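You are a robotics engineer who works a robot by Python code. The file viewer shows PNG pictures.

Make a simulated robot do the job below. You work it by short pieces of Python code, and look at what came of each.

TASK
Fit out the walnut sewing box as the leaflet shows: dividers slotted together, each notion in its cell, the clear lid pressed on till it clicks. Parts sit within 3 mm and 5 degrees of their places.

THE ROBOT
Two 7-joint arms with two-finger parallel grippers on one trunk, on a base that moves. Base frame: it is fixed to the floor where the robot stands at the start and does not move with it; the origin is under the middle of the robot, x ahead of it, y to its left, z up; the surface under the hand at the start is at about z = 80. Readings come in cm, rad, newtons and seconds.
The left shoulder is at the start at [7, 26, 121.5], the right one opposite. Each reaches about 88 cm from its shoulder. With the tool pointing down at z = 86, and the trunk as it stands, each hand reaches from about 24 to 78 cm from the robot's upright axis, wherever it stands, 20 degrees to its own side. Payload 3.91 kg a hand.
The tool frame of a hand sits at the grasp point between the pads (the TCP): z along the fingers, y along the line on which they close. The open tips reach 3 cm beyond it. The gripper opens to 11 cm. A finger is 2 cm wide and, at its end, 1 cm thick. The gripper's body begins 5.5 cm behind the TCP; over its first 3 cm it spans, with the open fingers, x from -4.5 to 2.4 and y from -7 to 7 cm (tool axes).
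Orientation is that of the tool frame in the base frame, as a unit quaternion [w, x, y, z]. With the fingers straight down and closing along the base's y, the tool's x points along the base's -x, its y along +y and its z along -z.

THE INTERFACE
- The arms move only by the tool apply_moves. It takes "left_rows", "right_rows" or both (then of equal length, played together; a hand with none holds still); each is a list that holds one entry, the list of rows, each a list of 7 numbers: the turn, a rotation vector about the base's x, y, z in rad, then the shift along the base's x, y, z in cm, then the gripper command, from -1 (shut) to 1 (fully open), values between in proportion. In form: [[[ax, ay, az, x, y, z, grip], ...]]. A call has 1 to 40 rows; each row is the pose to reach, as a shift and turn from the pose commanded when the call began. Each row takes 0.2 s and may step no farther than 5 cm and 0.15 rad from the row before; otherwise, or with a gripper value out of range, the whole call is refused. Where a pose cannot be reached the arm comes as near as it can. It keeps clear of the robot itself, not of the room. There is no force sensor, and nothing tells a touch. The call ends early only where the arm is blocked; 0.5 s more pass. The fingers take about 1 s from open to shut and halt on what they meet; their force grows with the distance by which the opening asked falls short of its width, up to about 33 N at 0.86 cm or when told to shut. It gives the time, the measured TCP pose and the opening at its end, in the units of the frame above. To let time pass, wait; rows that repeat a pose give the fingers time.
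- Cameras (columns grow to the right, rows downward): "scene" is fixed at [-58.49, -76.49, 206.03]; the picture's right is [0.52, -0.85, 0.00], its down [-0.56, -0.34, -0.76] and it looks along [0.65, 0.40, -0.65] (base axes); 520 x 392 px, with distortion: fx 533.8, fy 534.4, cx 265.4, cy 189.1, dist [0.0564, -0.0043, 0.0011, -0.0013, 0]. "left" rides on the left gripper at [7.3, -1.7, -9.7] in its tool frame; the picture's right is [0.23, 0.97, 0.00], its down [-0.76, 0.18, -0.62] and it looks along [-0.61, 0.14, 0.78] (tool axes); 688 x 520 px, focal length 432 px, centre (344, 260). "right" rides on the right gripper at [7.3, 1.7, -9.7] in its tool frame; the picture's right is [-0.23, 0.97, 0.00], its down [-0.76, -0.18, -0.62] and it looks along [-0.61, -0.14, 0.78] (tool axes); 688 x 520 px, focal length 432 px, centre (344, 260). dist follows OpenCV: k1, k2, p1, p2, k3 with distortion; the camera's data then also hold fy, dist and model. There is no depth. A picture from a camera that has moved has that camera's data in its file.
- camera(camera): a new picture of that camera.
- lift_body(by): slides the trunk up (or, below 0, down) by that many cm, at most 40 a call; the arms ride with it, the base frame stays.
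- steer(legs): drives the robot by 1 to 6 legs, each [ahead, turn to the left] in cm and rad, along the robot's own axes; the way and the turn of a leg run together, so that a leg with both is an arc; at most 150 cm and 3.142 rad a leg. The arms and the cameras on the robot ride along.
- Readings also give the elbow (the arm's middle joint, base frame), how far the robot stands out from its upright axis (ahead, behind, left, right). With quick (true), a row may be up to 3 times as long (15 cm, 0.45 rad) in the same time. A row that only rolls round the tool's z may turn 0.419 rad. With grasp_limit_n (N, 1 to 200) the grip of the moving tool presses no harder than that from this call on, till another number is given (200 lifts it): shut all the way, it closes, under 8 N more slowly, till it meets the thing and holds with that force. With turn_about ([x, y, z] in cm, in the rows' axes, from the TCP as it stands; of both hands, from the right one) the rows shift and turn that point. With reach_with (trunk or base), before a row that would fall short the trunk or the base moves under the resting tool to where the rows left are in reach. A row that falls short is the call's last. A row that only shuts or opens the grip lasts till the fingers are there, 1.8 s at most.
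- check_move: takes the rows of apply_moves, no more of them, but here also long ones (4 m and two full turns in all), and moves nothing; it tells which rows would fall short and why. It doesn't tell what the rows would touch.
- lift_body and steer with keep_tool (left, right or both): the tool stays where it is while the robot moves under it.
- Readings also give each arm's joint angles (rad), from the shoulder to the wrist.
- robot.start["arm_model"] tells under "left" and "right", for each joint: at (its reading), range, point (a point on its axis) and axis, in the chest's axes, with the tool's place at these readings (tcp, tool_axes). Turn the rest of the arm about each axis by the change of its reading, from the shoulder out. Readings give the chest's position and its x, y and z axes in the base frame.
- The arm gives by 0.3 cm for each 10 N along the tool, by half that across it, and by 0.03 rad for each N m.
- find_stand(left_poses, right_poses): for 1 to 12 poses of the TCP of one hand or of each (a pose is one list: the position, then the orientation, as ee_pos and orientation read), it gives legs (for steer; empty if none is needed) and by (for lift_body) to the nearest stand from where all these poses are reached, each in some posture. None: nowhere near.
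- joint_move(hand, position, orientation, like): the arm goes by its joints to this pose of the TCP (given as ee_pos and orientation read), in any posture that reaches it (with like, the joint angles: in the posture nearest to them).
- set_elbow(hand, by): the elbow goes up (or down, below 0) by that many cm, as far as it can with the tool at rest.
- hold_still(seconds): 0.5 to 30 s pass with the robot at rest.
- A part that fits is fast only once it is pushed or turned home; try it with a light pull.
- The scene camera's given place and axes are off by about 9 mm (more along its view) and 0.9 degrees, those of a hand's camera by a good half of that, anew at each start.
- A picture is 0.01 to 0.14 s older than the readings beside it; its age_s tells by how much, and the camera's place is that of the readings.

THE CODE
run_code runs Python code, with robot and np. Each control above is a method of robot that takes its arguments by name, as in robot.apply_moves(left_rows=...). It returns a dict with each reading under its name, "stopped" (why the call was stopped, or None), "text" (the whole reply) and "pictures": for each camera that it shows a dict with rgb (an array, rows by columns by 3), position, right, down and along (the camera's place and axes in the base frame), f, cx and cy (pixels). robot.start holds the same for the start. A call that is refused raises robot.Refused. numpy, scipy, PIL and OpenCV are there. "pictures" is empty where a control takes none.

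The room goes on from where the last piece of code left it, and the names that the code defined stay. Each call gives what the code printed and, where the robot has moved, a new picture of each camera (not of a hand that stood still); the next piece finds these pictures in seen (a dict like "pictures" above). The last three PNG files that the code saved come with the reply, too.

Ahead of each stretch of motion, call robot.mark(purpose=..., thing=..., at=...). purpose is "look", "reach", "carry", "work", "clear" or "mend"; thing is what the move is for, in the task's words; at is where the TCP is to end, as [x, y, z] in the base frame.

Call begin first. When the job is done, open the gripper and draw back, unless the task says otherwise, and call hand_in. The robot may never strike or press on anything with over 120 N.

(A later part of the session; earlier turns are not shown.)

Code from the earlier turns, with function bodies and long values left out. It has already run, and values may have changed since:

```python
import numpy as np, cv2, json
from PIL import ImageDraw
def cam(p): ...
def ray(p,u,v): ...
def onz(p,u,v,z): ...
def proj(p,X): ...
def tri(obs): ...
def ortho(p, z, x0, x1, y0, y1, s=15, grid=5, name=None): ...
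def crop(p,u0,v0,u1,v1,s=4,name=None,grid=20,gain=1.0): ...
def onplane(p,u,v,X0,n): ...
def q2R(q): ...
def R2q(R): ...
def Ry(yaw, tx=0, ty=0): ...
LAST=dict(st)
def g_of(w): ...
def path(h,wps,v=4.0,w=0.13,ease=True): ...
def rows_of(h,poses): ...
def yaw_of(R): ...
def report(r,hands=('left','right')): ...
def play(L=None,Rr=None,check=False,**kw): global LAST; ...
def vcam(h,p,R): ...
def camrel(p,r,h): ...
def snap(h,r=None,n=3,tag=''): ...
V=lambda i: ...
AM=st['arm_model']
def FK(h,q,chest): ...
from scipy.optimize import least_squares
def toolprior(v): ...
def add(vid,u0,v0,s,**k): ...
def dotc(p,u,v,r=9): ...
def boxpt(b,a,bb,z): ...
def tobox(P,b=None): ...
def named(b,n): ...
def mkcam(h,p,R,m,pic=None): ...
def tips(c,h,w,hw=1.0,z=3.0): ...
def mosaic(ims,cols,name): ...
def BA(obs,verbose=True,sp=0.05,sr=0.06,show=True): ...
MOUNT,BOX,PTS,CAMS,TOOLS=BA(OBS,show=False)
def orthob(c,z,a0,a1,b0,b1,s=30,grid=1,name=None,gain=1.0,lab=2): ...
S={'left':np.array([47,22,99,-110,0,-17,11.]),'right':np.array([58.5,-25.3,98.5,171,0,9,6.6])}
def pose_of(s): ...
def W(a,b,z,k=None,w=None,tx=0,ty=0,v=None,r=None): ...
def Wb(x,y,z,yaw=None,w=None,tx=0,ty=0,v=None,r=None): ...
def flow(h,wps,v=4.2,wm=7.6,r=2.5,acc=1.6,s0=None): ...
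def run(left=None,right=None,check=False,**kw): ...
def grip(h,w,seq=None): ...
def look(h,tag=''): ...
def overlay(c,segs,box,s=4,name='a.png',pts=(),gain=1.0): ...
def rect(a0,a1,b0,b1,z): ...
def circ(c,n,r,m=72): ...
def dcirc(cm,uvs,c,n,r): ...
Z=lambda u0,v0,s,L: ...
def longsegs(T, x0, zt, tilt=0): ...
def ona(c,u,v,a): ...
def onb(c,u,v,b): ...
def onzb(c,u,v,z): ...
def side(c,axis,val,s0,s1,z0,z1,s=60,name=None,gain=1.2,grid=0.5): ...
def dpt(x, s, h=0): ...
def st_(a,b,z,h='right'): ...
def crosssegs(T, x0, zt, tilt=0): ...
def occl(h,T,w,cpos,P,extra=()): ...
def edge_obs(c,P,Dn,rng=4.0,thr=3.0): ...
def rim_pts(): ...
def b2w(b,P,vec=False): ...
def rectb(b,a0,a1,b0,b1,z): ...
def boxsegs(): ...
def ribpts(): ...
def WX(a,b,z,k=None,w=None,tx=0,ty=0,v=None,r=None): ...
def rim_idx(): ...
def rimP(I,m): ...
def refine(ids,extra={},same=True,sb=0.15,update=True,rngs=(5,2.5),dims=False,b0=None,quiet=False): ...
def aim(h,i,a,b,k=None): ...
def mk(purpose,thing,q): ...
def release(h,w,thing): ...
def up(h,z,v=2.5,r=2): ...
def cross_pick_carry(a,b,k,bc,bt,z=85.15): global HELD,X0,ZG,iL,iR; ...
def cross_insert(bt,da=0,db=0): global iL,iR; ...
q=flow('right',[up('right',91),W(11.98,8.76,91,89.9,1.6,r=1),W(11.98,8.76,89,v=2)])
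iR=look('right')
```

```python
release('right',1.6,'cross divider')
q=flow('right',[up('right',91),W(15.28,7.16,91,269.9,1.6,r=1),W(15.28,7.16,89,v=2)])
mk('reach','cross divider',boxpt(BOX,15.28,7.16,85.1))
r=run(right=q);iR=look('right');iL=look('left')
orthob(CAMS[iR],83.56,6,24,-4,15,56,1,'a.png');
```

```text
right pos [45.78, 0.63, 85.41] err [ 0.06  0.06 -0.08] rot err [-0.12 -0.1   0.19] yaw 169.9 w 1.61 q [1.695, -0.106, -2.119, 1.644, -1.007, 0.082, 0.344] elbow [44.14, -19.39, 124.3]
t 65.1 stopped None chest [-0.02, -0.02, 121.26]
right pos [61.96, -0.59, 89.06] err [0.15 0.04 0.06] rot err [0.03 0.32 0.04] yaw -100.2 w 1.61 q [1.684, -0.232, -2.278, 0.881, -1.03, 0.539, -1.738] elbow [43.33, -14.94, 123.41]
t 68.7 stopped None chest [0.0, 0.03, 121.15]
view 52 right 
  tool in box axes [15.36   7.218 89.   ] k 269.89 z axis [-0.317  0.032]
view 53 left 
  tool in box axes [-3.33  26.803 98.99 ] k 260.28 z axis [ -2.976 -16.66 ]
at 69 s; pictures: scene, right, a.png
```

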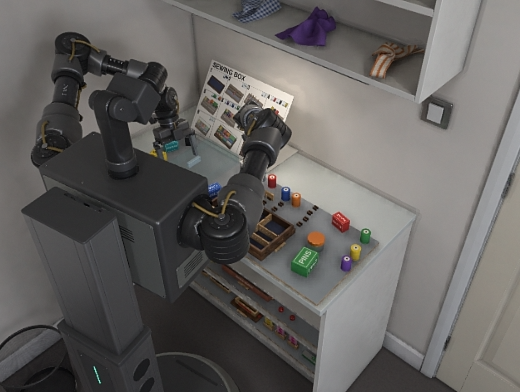

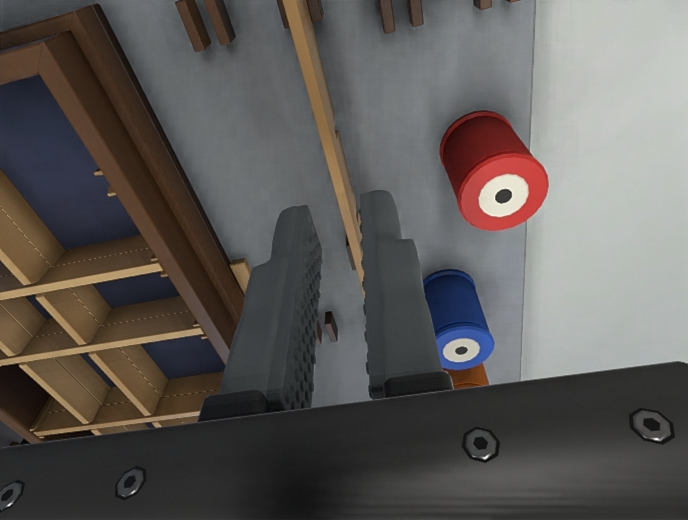

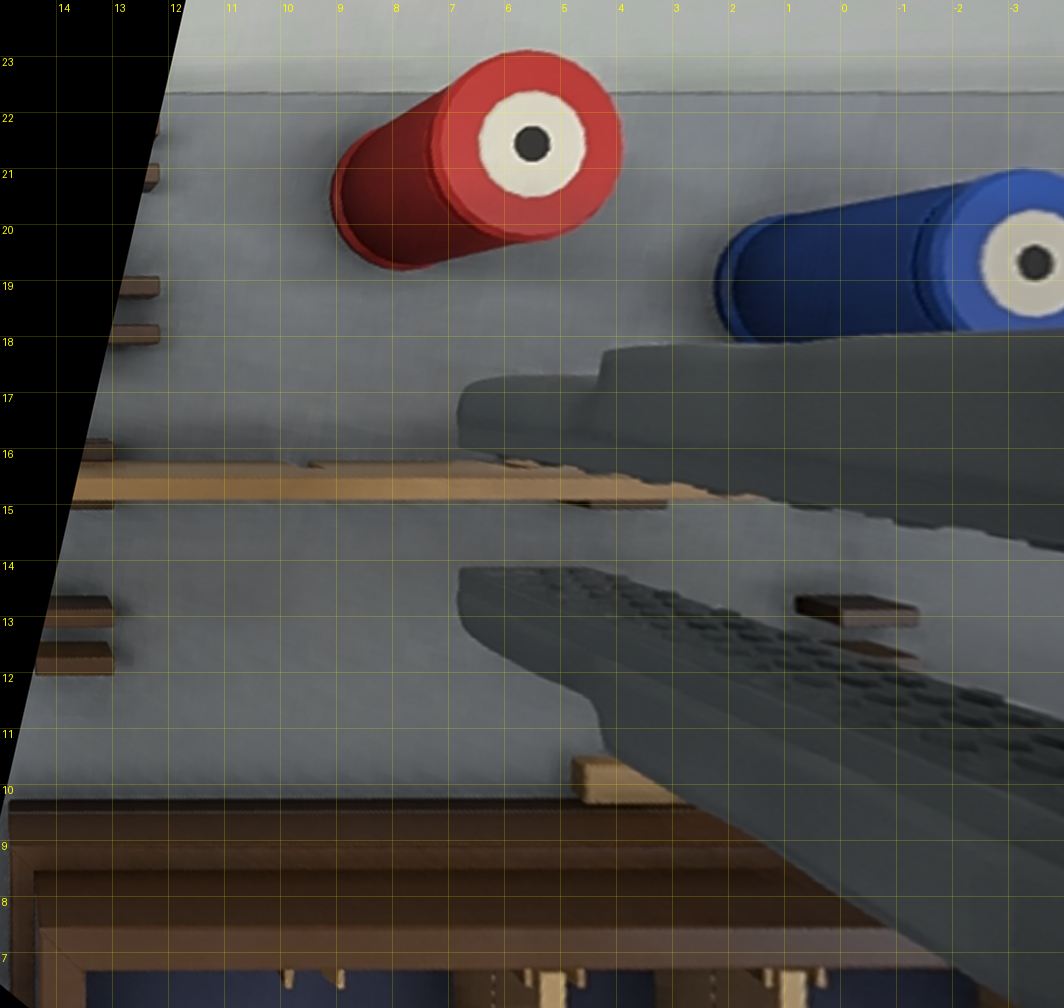

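```python
cross_pick_carry(15.2,7.13,269.95,7.978,BOX['b1'])
```

```text
right pos [61.75, -0.7, 85.03] err [ 0.02 -0.05 -0.12] rot err [-0.04  0.41 -0.17] yaw -100.4 w 1.61 q [1.576, -0.246, -2.244, 0.773, -1.065, 0.473, -1.82] elbow [43.01, -14.54, 119.82]
t 69.6 stopped None chest [0.05, 0.14, 121.54]
right pos [61.84, -0.75, 85.16] err [ 0.11 -0.1   0.01] rot err [0.03 0.32 0.24] yaw -100.0 w 0.34 q [1.578, -0.246, -2.246, 0.775, -1.063, 0.475, -1.826] elbow [43.18, -14.12, 119.88]
t 70.4 stopped None chest [0.06, 0.14, 121.54]
view 54 right 
  tool in box axes [15.291  7.127 85.196] k -89.73 z axis [-0.31  0.04]
X0,ZG 0.85126852160605 1.6359163417760385
right pos [46.51, 4.56, 89.04] err [ 0.1 -0.  -0.1] rot err [-0.11  0.01 -0.07] yaw 169.7 w 0.34 q [1.658, -0.152, -1.932, 1.52, -1.203, 0.105, 0.284] elbow [43.84, -17.4, 123.69]
t 74.3 stopped None chest [0.01, 0.02, 121.59]
view 55 right 
  tool in box axes [-0.751  9.562 89.054] k 179.89 z axis [ 0.026 -0.096]
view 56 left 
  tool in box axes [-3.316 26.783 99.003] k 260.25 z axis [ -2.943 -16.667]
 view 55 n 141 n(b) 86 med|r| 0.21 tool in box [-0.724  9.471 89.055] k 179.71 corr [ 0.01 -0.03  0.   -0.01  0.01 -0.03]
 view 56 n 228 n(b) 109 med|r| 0.18 tool in box [-3.267 26.749 98.964] k 260.13 corr [-0.01  0.02 -0.04  0.03  0.01  0.03]
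 box moved [0.014 0.064] yaw 0.15
at 74 s; pictures: scene, right, a.png, b.png
```

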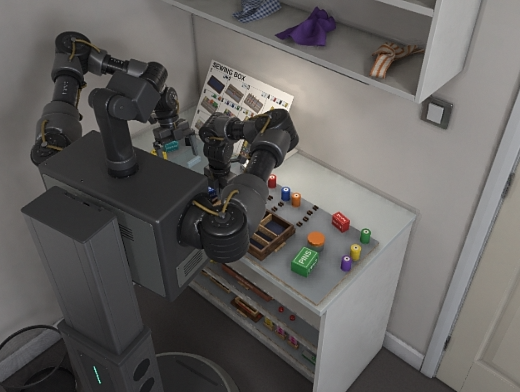

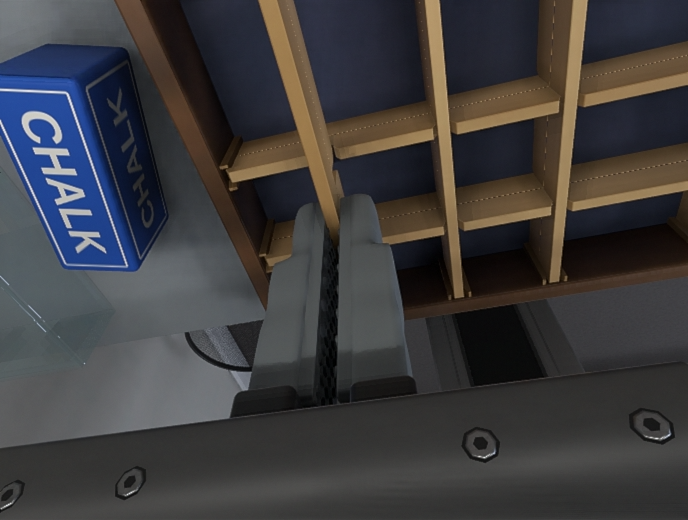

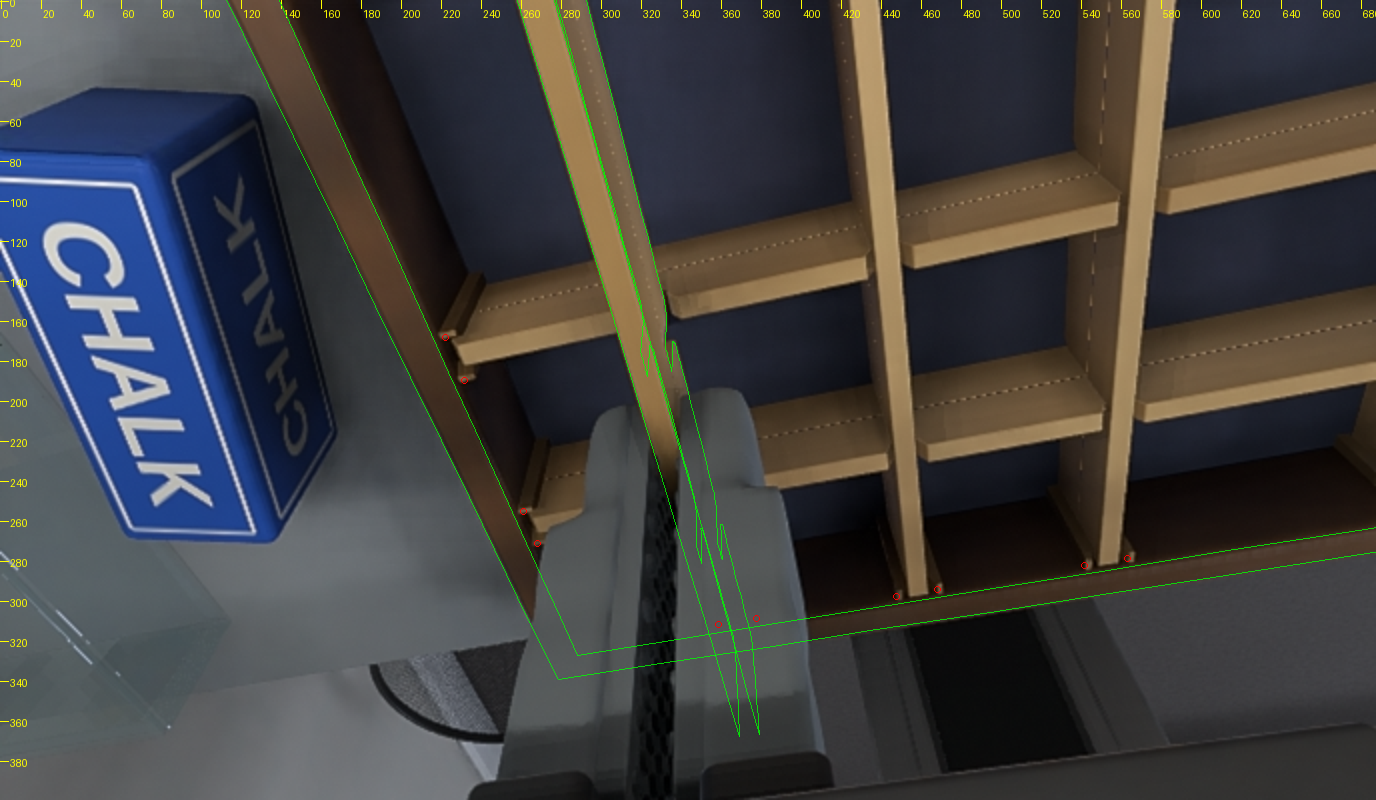

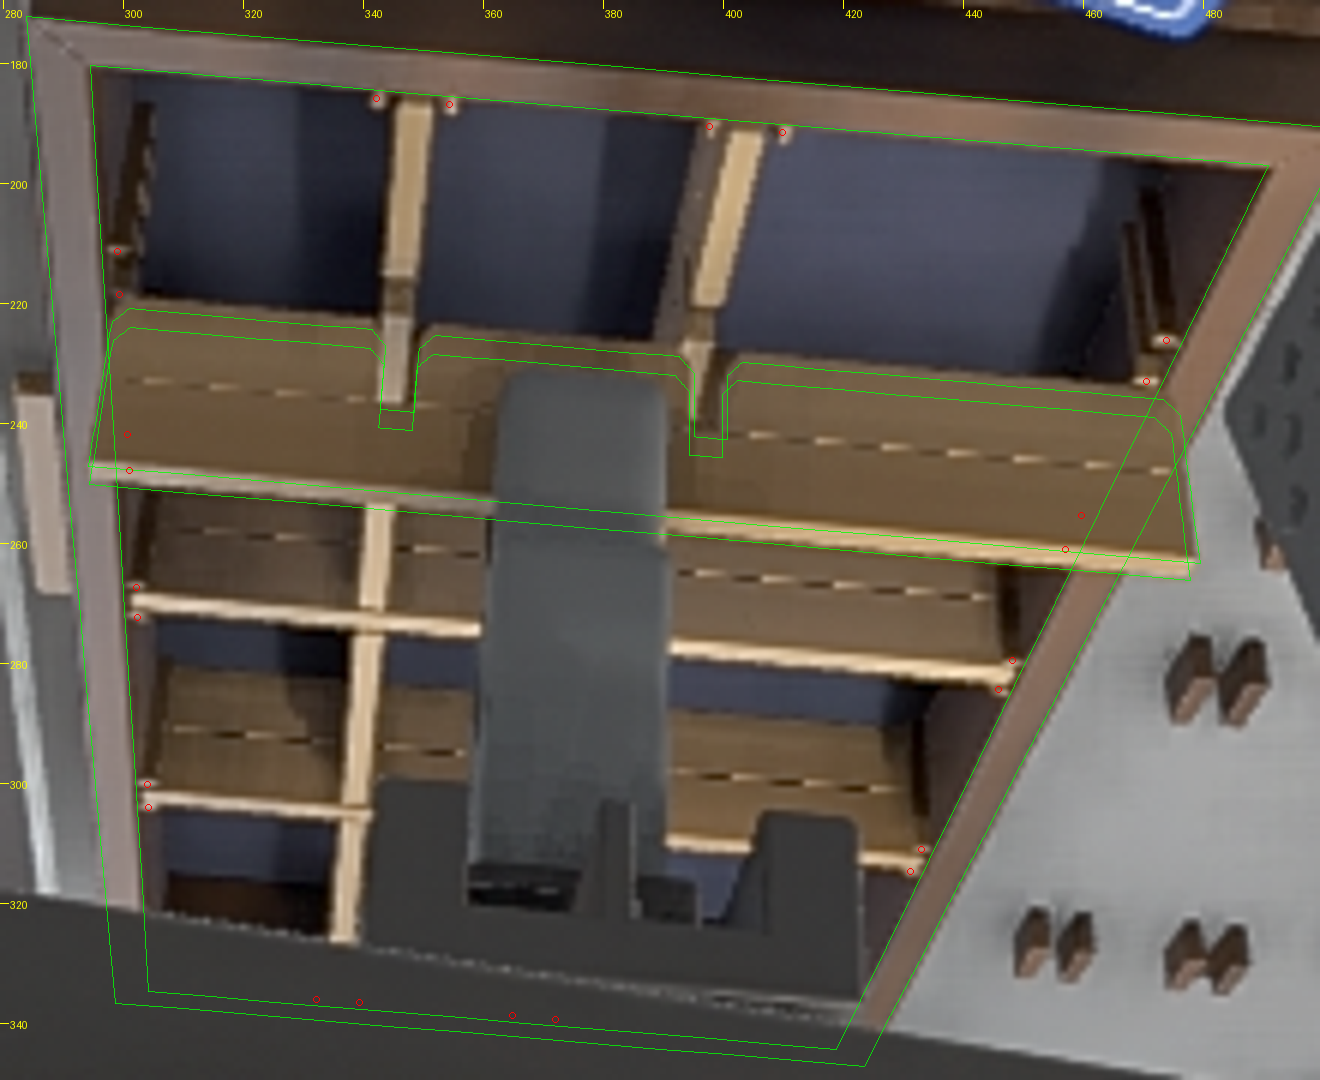

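```python
cross_insert(BOX['b1'],0.03,-0.07)
```

```text
-0.884795934221315 9.54978554489123 180.04604379201328
right pos [46.37, 4.58, 85.75] err [ 0.05 -0.06  0.19] rot err [ 0.1  -0.12  0.1 ] yaw 170.1 w 0.34 q [1.595, -0.162, -1.972, 1.477, -1.169, 0.061, 0.248] elbow [44.14, -16.88, 121.82]
t 75.9 stopped None chest [-0.07, 0.15, 121.69]
view 57 right 
  tool in box axes [-0.873  9.598 85.71 ] k 180.33 z axis [0.072 0.025]
view 58 left 
  tool in box axes [-3.352 26.845 99.048] k 260.25 z axis [ -2.927 -16.694]
 view 57 n 108 n(b) 85 med|r| 0.18 tool in box [-0.897  9.537 85.727] k 180.08 corr [-0.01 -0.    0.02  0.01  0.02 -0.02]
 view 58 n 254 n(b) 108 med|r| 0.18 tool in box [-3.298 26.799 99.001] k 260.05 corr [ 0.    0.   -0.05  0.03 -0.    0.02]
 box moved [0.054 0.062] yaw 0.23
at 76 s; pictures: scene, right, b.png
```

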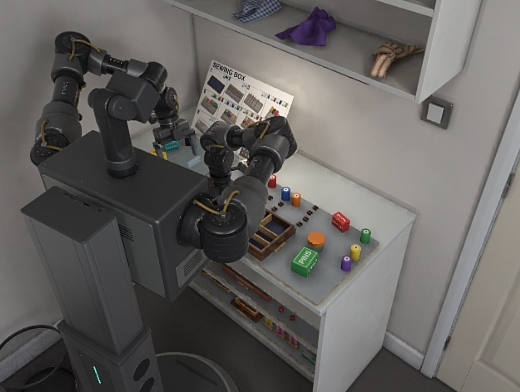

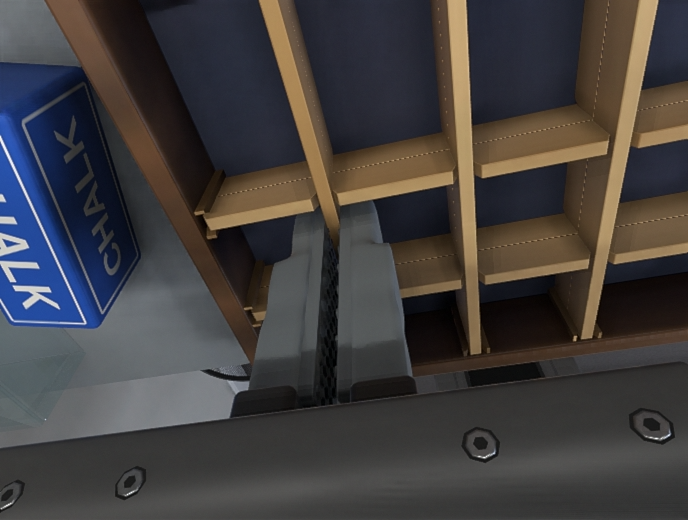

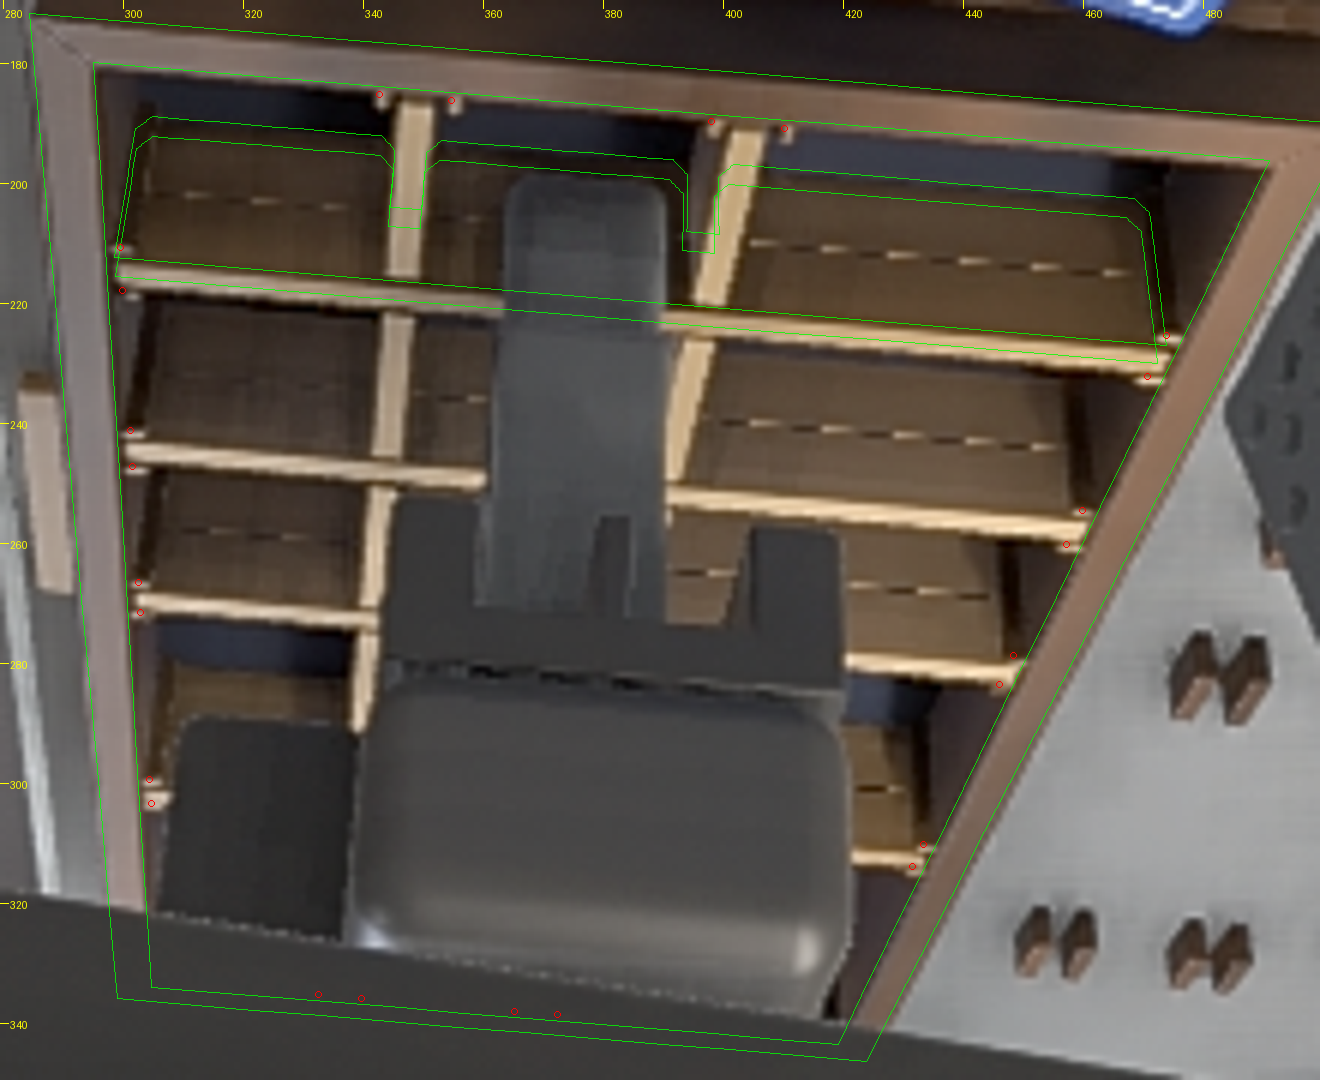

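```python
ZN=85.09
def ob(i,a,b,h=5,z=ZN,s=50,g=1.2):
    I=orthob(CAMS[i],z,a-h,a+h,b-h,b+h,s,1,gain=g);ImageDraw.Draw(I).text((I.width-50,I.height-14),'v%d'%i,fill=(255,0,255));return I
mosaic([ob(1,20.5,-24),ob(8,20.5,-24),ob(3,20.5,-24),ob(6,0,-25.5),ob(18,0,-25.5),ob(20,0,-25.5)],3,'a.png')
mosaic([ob(7,2,18),ob(55,2,18),ob(5,2,18),ob(0,19.5,17),ob(5,19.5,17),ob(45,19.5,17)],3,'b.png')
orthob(CAMS[0],ZN,-2,26,18,56,36,2,'c.png');
```

```text
at 76 s; pictures: a.png, b.png, c.png
```

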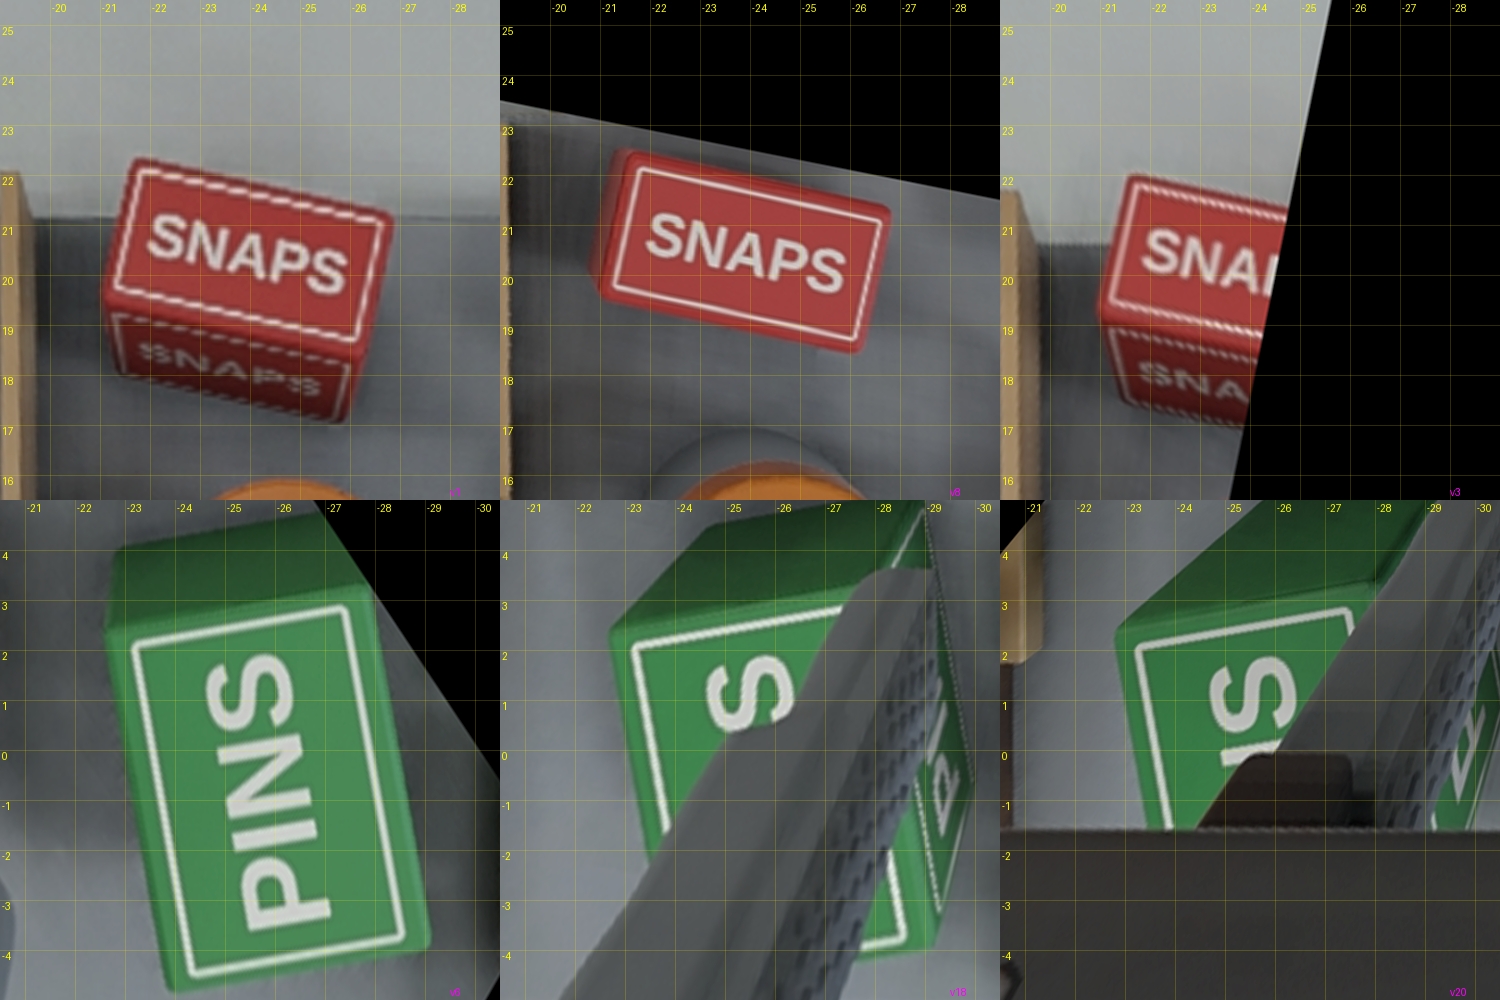

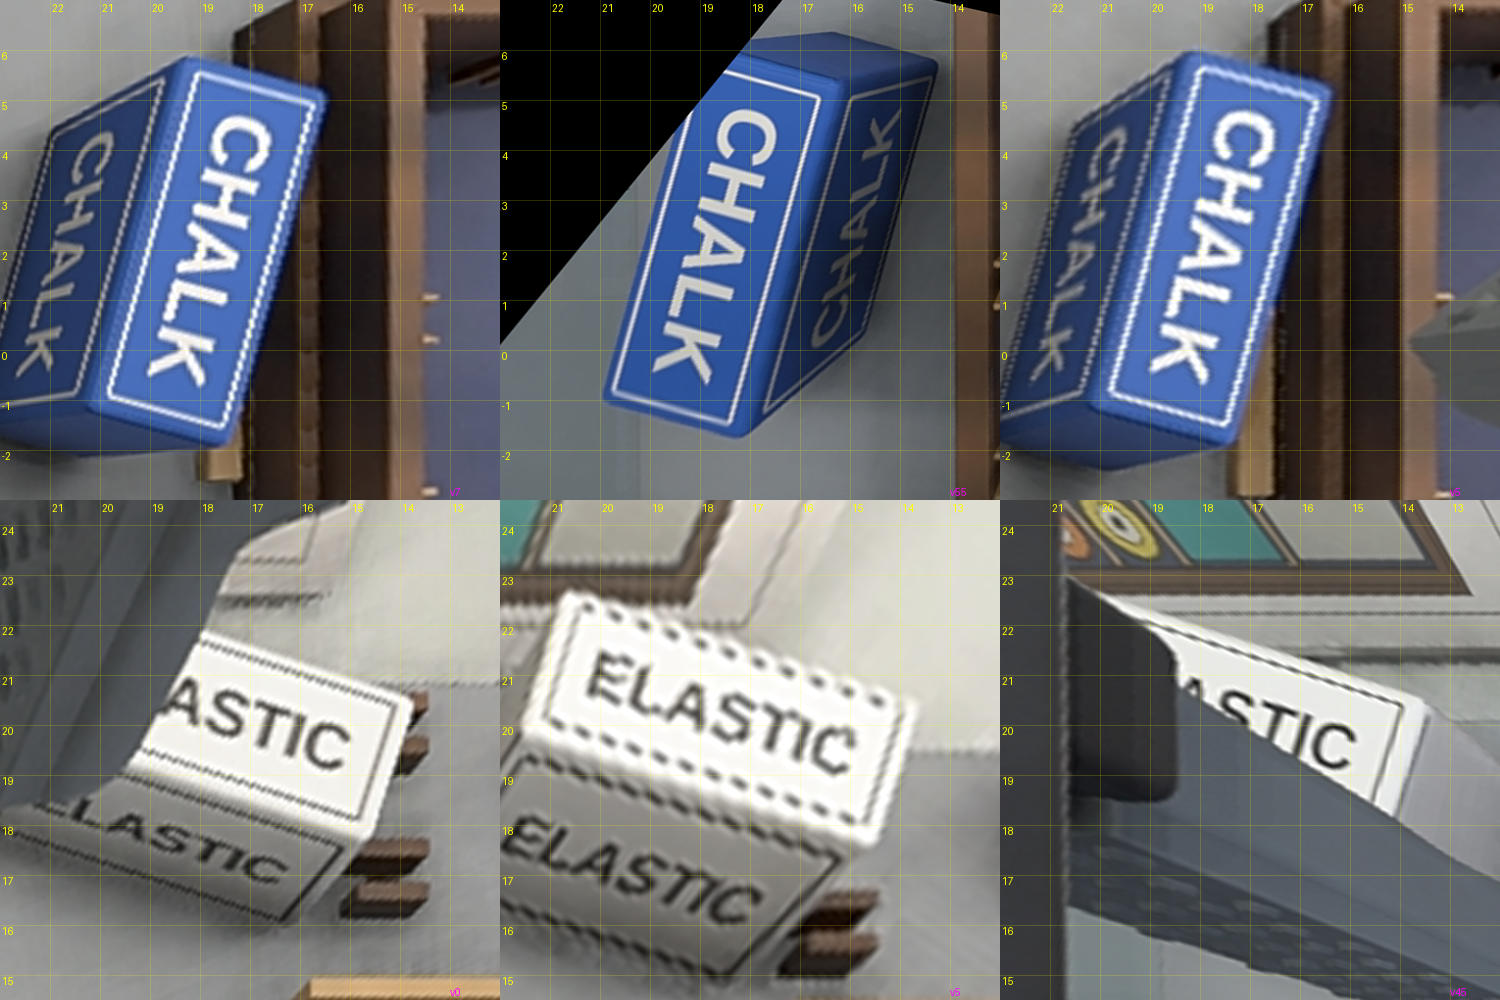

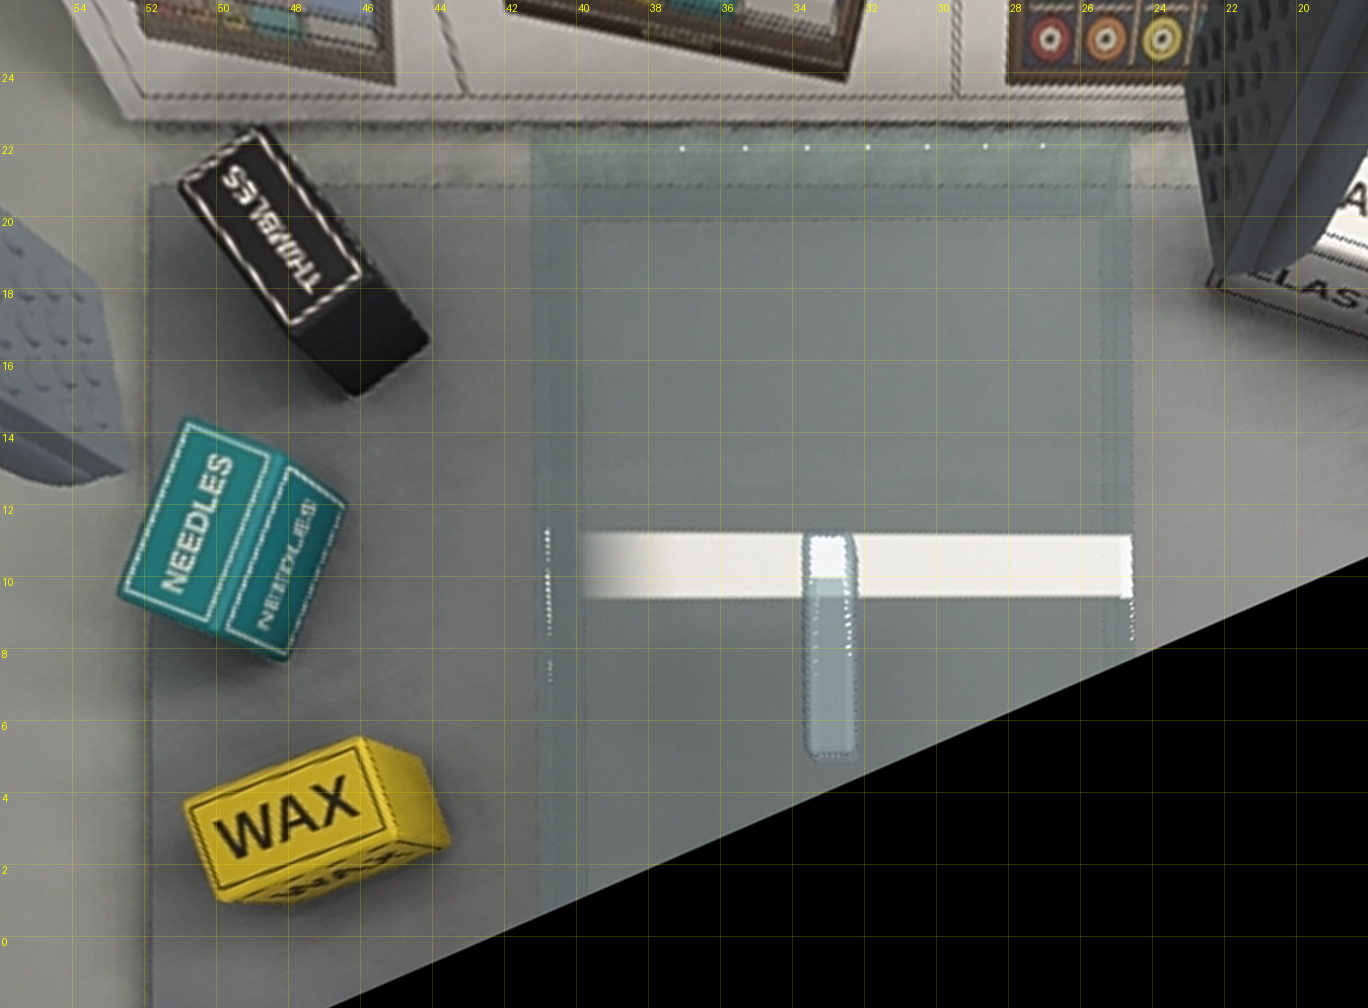

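```python
def chk(h,wps):
    q=[pose_of(np.array([S[h][i] if x is None else x for i,x in enumerate(w['s'])],float)) for w in wps]
    r=robot.check_move(**{h+'_rows':[rows_of(h,q)]});print(h,[np.round(p[0],1).tolist() for p in q][-1],r['text'][:600]);return r
m=AM['left'];q=list(m['at']);sh=np.array(m['point'][1])
for q4 in(0.035,0.2,0.4,0.6,0.8):
    best=0
    for q5 in np.linspace(-1.46,1.46,15):
        q[3]=q4;q[4]=q5;p,R=FK('left',q,np.zeros(3));best=max(best,np.linalg.norm(p-R.apply([0,0,19])-sh))
    print(q4,best)
chk('left',[W(19.6,48.45,93,-53),W(19.6,48.45,87,-53)])
chk('left',[W(19.6,48.45,93,-143),W(19.6,48.45,87,-143)])
chk('left',[W(11.45,50.5,93,-110),W(11.45,50.5,87,-110)])
chk('left',[W(20.3,17.7,93,-20),W(20.3,17.7,87,-20)])
chk('right',[W(21,6.5,93,135),W(21,6.5,87,135)])
for h,p,k in[('left',(19.6,48.45,87),-53),('left',(19.6,48.45,92),-53)]:
    print(robot.find_stand(left_poses=[[*map(float,boxpt(BOX,*p)),*map(float,R2q(Ry(BOX['yaw']+k)))]])['text'])
```

```text
0.035 68.9062230596506
0.2 69.08657182370102
0.4 68.68145056922863
0.6 67.59701048823626
0.8 65.8444278948706
left [73.4, 39.2, 87.0] left hand would fall short: row 1, 2 (row 1: joint 3 at its end (1 is at the shoulder); short by 3.6 cm and 0.087 rad; the last pose is in reach with the trunk moved by -5.0 cm; with reach_with the robot looks for a place from which the rows are in reach)
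left [73.4, 39.2, 87.0] left hand would fall short: row 1, 2 (row 1: joint 3 at its end (1 is at the shoulder); short by 4.5 cm and 0.105 rad; the last pose is in reach with the trunk moved by -5.0 cm; with reach_with the robot looks for a place from which the rows are in reach)
left [65.7, 42.7, 87.0] every row is in reach
left [68.6, 8.9, 87.0] left hand would fall short: row 2 (row 2: the arm would meet the other arm; short by 1.9 cm and 0.0 rad; another posture of the arm reaches the last pose; with reach_with the robot looks for a place from which the rows are in reach)
right [67.3, -2.3, 87.0] right hand would fall short: row 1, 2 (row 1: joint 3 at its end (1 is at the shoulder); short by 0.5 cm and 0.017 rad; another posture of the arm reaches the last pose; with reach_with the robot looks for a place from which the rows are in reach)
legs: [[15.0, 0.0]]
by: 0.0
legs: [[15.0, 0.0]]
by: 0.0
at 76 s; pictures: scene
```

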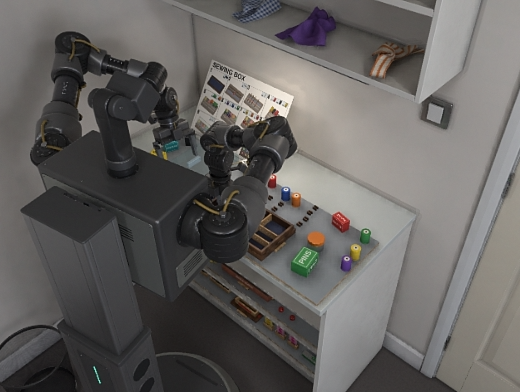

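```python
def IK(h,p,R,chest,q0,margin=0.04):
    rg=np.array(AM[h]['range']);lo,hi=rg[:,0]+margin,rg[:,1]-margin;q0=np.clip(q0,lo+1e-3,hi-1e-3)
    def res(q):
        pp,RR=FK(h,q,chest);return np.r_[pp-p,(RR*R.inv()).as_rotvec()*20,(q-q0)*0.01]
    s=least_squares(res,q0,bounds=(lo,hi),max_nfev=60);return s.x,np.linalg.norm(s.fun[:6])
for dz in(0,-5,-8,-11,-14):
    ch=np.array([0,0,121.4+dz]);print('trunk',dz)
    for h,a,b,z,k in[('left',19.6,48.45,87,-53),('left',19.6,48.45,92,-53),('left',20.3,17.7,87,-110),('left',20.3,17.7,92,-110),('right',21,6.5,87,135),('right',21,6.5,92,135),('left',-5.3,-9.4,87.5,-180),('right',-5.3,11.7,87.5,135)]:
        q,e=IK(h,boxpt(BOX,a,b,z),Ry(BOX['yaw']+k),ch,np.array(LAST[h+'_joint angles']));print('  ',h,a,b,z,round(e,2),q.round(2))
```

```text
trunk 0
   left 19.6 48.45 87 2.44 [ 1.51  0.21 -2.53  0.34 -0.91  0.81  0.98]
   left 19.6 48.45 92 2.21 [ 1.6   0.21 -2.53  0.38 -1.01  0.84  0.92]
   left 20.3 17.7 87 0.28 [ 1.53 -0.25 -2.53  0.42 -1.    0.81  0.41]
   left 20.3 17.7 92 0.0 [ 1.66 -0.22 -2.53  0.56 -1.    0.84  0.47]
   right 21 6.5 87 0.8 [ 1.53 -0.35 -2.53  0.42 -0.98  0.8   0.45]
   right 21 6.5 92 0.42 [ 1.63 -0.35 -2.53  0.46 -1.03  0.86  0.44]
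   left -5.3 -9.4 87.5 0.08 [ 1.48 -0.36 -1.73  1.42 -1.43 -0.07  0.03]
   right -5.3 11.7 87.5 0.0 [ 1.55 -0.21 -1.81  1.53 -1.33 -0.02  1.13]
trunk -5
   left 19.6 48.45 87 2.21 [ 1.6   0.21 -2.53  0.38 -1.01  0.84  0.92]
   left 19.6 48.45 92 2.25 [ 1.69  0.22 -2.53  0.41 -1.09  0.85  0.87]
   left 20.3 17.7 87 0.0 [ 1.66 -0.22 -2.53  0.56 -1.    0.84  0.47]
   left 20.3 17.7 92 0.0 [ 1.77 -0.21 -2.52  0.64 -1.01  0.89  0.5 ]
   right 21 6.5 87 0.42 [ 1.63 -0.35 -2.53  0.46 -1.03  0.86  0.44]
   right 21 6.5 92 0.3 [ 1.73 -0.35 -2.53  0.51 -1.07  0.93  0.43]
   left -5.3 -9.4 87.5 0.0 [ 1.62 -0.36 -1.71  1.48 -1.41  0.06  0.1 ]
   right -5.3 11.7 87.5 0.0 [ 1.65 -0.2  -1.76  1.59 -1.36  0.08  1.19]
trunk -8
   left 19.6 48.45 87 2.2 [ 1.65  0.22 -2.53  0.4  -1.06  0.85  0.89]
   left 19.6 48.45 92 2.39 [ 1.74  0.22 -2.53  0.43 -1.14  0.86  0.85]
   left 20.3 17.7 87 0.0 [ 1.73 -0.21 -2.52  0.62 -1.    0.86  0.5 ]
   left 20.3 17.7 92 0.0 [ 1.82 -0.22 -2.53  0.62 -1.06  0.94  0.45]
   right 21 6.5 87 0.32 [ 1.69 -0.35 -2.53  0.49 -1.05  0.9   0.44]
   right 21 6.5 92 0.34 [ 1.79 -0.34 -2.53  0.54 -1.08  0.97  0.43]
   left -5.3 -9.4 87.5 0.0 [ 1.74 -0.36 -1.75  1.53 -1.34  0.17  0.15]
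   right -5.3 11.7 87.5 0.0 [ 1.71 -0.19 -1.73  1.62 -1.38  0.13  1.2 ]
trunk -11
   left 19.6 48.45 87 2.28 [ 1.71  0.22 -2.53  0.42 -1.11  0.86  0.86]
   left 19.6 48.45 92 2.61 [ 1.79  0.22 -2.53  0.45 -1.18  0.87  0.82]
   left 20.3 17.7 87 0.0 [ 1.79 -0.21 -2.53  0.65 -1.02  0.9   0.49]
   left 20.3 17.7 92 0.11 [ 1.84 -0.24 -2.53  0.56 -1.16  0.99  0.36]
   right 21 6.5 87 0.3 [ 1.75 -0.35 -2.53  0.52 -1.07  0.94  0.43]
   right 21 6.5 92 0.48 [ 1.85 -0.34 -2.53  0.57 -1.1   1.    0.43]
   left -5.3 -9.4 87.5 0.0 [ 1.87 -0.36 -1.77  1.56 -1.27  0.28  0.19]
   right -5.3 11.7 87.5 0.0 [ 1.77 -0.19 -1.69  1.63 -1.41  0.19  1.21]
trunk -14
   left 19.6 48.45 87 2.45 [ 1.76  0.22 -2.53  0.44 -1.15  0.87  0.84]
   left 19.6 48.45 92 2.93 [ 1.85  0.22 -2.53  0.47 -1.22  0.88  0.8 ]
   left 20.3 17.7 87 0.0 [ 1.82 -0.23 -2.53  0.58 -1.11  0.96  0.4 ]
   left 20.3 17.7 92 0.37 [ 1.9  -0.23 -2.53  0.59 -1.17  1.02  0.36]
   right 21 6.5 87 0.38 [ 1.81 -0.34 -2.53  0.55 -1.09  0.98  0.43]
   right 21 6.5 92 0.7 [ 1.91 -0.33 -2.53  0.59 -1.1   1.04  0.43]
   left -5.3 -9.4 87.5 0.0 [ 1.92 -0.35 -1.72  1.57 -1.29  0.33  0.19]
   right -5.3 11.7 87.5 0.0 [ 1.83 -0.18 -1.65  1.63 -1.43  0.25  1.21]
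at 76 s; pictures: none, as the robot has not moved
```

```python
for dz in(0,-4):
    ch=np.array([0,0,121.4+dz]);print('trunk',dz)
    for h,a,b,z,k,ty in[('left',19.6,48.45,87,37,-10),('left',19.6,48.45,87,37,-14),('left',19.6,48.45,87,-143,10),('left',19.6,48.45,87,-143,14),('left',19.6,48.45,92,-143,14),('left',4.1,7.55,87.5,-180,14),('left',4.1,7.55,87.5,0,-14),
        ('left',20.3,17.7,87,-18,-6),('left',20.3,17.7,87,-198,6),('left',-5.3,-9.4,87.5,0,-6),('left',-5.3,-9.4,87.5,-180,6),('left',-1.2,-9.4,87.5,-180,0),('right',21,6.5,87,200,8),('right',21,6.5,92,200,8),('right',-5.3,11.7,87.5,225,8),('right',-5.3,11.7,87.5,135,8)]:
        q0=np.array(LAST[h+'_joint angles']);q0[6]=(np.radians(k+100)+0.98) if h=='left' else (0.3-np.radians(k-180))
        q,e=IK(h,boxpt(BOX,a,b,z),Ry(BOX['yaw']+k,0,ty),ch,q0);print('  ',h,a,b,z,k,ty,'err',round(e,2),q.round(2))
```

```text
trunk 0
   left 19.6 48.45 87 37 -10 err 0.04 [ 1.49  0.18 -2.53  0.32 -0.9   0.72  2.56]
   left 19.6 48.45 87 37 -14 err 0.0 [ 1.52  0.27 -2.21  0.46 -1.01  0.37  2.43]
   left 19.6 48.45 87 -143 10 err 0.05 [ 1.49  0.18 -2.53  0.31 -0.9   0.72 -0.58]
   left 19.6 48.45 87 -143 14 err 0.0 [ 1.55  0.28 -2.31  0.54 -0.94  0.41 -0.61]
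   left 19.6 48.45 92 -143 14 err 0.0 [ 1.66  0.32 -2.3   0.65 -1.    0.4  -0.6 ]
   left 4.1 7.55 87.5 -180 14 err 0.0 [ 1.7  -0.   -2.07  1.71 -1.04 -0.18 -0.05]
   left 4.1 7.55 87.5 0 -14 err 0.0 [ 1.47  0.08 -1.71  1.66 -1.39 -0.35  2.96]
   left 20.3 17.7 87 -18 -6 err 0.0 [ 1.59 -0.1  -2.27  0.7  -0.98  0.49  2.06]
   left 20.3 17.7 87 -198 6 err 0.0 [ 1.59 -0.11 -2.26  0.69 -0.99  0.48 -1.09]
   left -5.3 -9.4 87.5 0 -6 err 3.65 [ 1.43 -0.35 -1.7   1.33 -1.43 -0.13  2.96]
   left -5.3 -9.4 87.5 -180 6 err 0.13 [ 1.48 -0.36 -1.75  1.5  -1.43 -0.18  0.11]
   left -1.2 -9.4 87.5 -180 0 err 0.43 [ 1.47 -0.36 -1.71  1.24 -1.43 -0.06 -0.14]
   right 21 6.5 87 200 8 err 0.0 [ 1.52 -0.25 -2.07  0.5  -1.16  0.31 -0.88]
   right 21 6.5 92 200 8 err 0.0 [ 1.64 -0.21 -2.1   0.67 -1.16  0.37 -0.77]
   right -5.3 11.7 87.5 225 8 err 0.0 [ 1.62 -0.19 -1.92  1.69 -1.16 -0.12 -0.31]
   right -5.3 11.7 87.5 135 8 err 0.0 [ 1.64 -0.32 -1.95  1.51 -1.31  0.04  1.22]
trunk -4
   left 19.6 48.45 87 37 -10 err 0.0 [ 1.61  0.23 -2.49  0.48 -0.94  0.66  2.57]
   left 19.6 48.45 87 37 -14 err 0.0 [ 1.61  0.31 -2.19  0.56 -1.07  0.34  2.44]
   left 19.6 48.45 87 -143 10 err 0.0 [ 1.63  0.24 -2.53  0.52 -0.9   0.67 -0.52]
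   left 19.6 48.45 87 -143 14 err 0.0 [ 1.65  0.31 -2.36  0.66 -0.95  0.43 -0.55]
   left 19.6 48.45 92 -143 14 err 0.0 [ 1.74  0.32 -2.33  0.7  -1.04  0.44 -0.58]
   left 4.1 7.55 87.5 -180 14 err 0.0 [ 1.8   0.   -2.06  1.76 -1.04 -0.11 -0.01]
   left 4.1 7.55 87.5 0 -14 err 0.65 [ 1.54  0.09 -1.67  1.69 -1.43 -0.27  2.96]
   left 20.3 17.7 87 -18 -6 err 0.0 [ 1.69 -0.08 -2.31  0.81 -0.96  0.53  2.14]
   left 20.3 17.7 87 -198 6 err 0.0 [ 1.69 -0.08 -2.3   0.8  -0.97  0.53 -1.01]
   left -5.3 -9.4 87.5 0 -6 err 4.45 [ 1.55 -0.36 -1.69  1.35 -1.43  0.01  2.96]
   left -5.3 -9.4 87.5 -180 6 err 0.1 [ 1.59 -0.36 -1.72  1.56 -1.43 -0.08  0.17]
   left -1.2 -9.4 87.5 -180 0 err 0.34 [ 1.58 -0.36 -1.71  1.3  -1.43  0.04 -0.08]
   right 21 6.5 87 200 8 err 0.0 [ 1.61 -0.21 -2.07  0.63 -1.18  0.34 -0.81]
   right 21 6.5 92 200 8 err 0.0 [ 1.73 -0.2  -2.11  0.72 -1.18  0.42 -0.74]
   right -5.3 11.7 87.5 225 8 err 0.0 [ 1.7  -0.18 -1.86  1.74 -1.2  -0.06 -0.27]
   right -5.3 11.7 87.5 135 8 err 0.0 [ 1.72 -0.31 -1.89  1.56 -1.34  0.1   1.25]
at 76 s; pictures: none, as the robot has not moved
```

```python
def both(l,r_,**kw):
    return run(left=l,right=r_,**kw)
release('right',1.6,'cross divider')
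qr=flow('right',[up('right',91.5),W(20.42,-23.95,92.5,167.7,7.3,r=1),W(20.42,-23.95,91.5,v=2)])
ql=flow('left',[W(17,46,95,-143,5.2,ty=14),W(19.6,48.45,91.5,ty=14,v=2.5)])
print(len(ql),len(qr));run(ql,qr,check=True)
mk('reach','thimbles box and snaps box',boxpt(BOX,19.6,48.45,87))
r=both(ql,qr);iR=look('right');iL=look('left')
mosaic([ob(iL,19.6,48.45,g=1.6),ob(iR,20.42,-23.95)],2,'a.png')
```

```text
right pos [46.39, 4.57, 85.43] err [ 0.07 -0.07 -0.13] rot err [-0.01 -0.11  0.1 ] yaw 170.1 w 1.6 q [1.592, -0.164, -1.974, 1.475, -1.168, 0.059, 0.248] elbow [44.0, -17.09, 121.09]
t 76.7 stopped None chest [0.02, -0.03, 121.53]
11 14
every row is in reach
left pos [73.37, 39.11, 91.57] err [ 0.02 -0.14  0.07] rot err [-0.02  0.07 -0.27] yaw -153.4 w 5.18 q [1.627, 0.316, -2.225, 0.604, -1.047, 0.358, -0.66] elbow [43.7, 35.37, 122.2]
right pos [61.4, -32.29, 91.64] err [ 0.02 -0.13  0.14] rot err [ 0.11 -0.02 -0.02] yaw 157.5 w 7.33 q [1.758, 0.504, -2.147, 1.293, -1.141, 0.288, -0.375] elbow [41.09, -42.18, 126.44]
t 80.1 stopped None chest [-0.0, -0.12, 121.73]
view 59 right 
  tool in box axes [ 20.471 -24.054  91.62 ] k 167.69 z axis [0.035 0.139]
view 60 left 
  tool in box axes [19.615 48.341 91.601] k 216.77 z axis [11.046  8.294]
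at 80 s; pictures: scene, right, left, a.png
```

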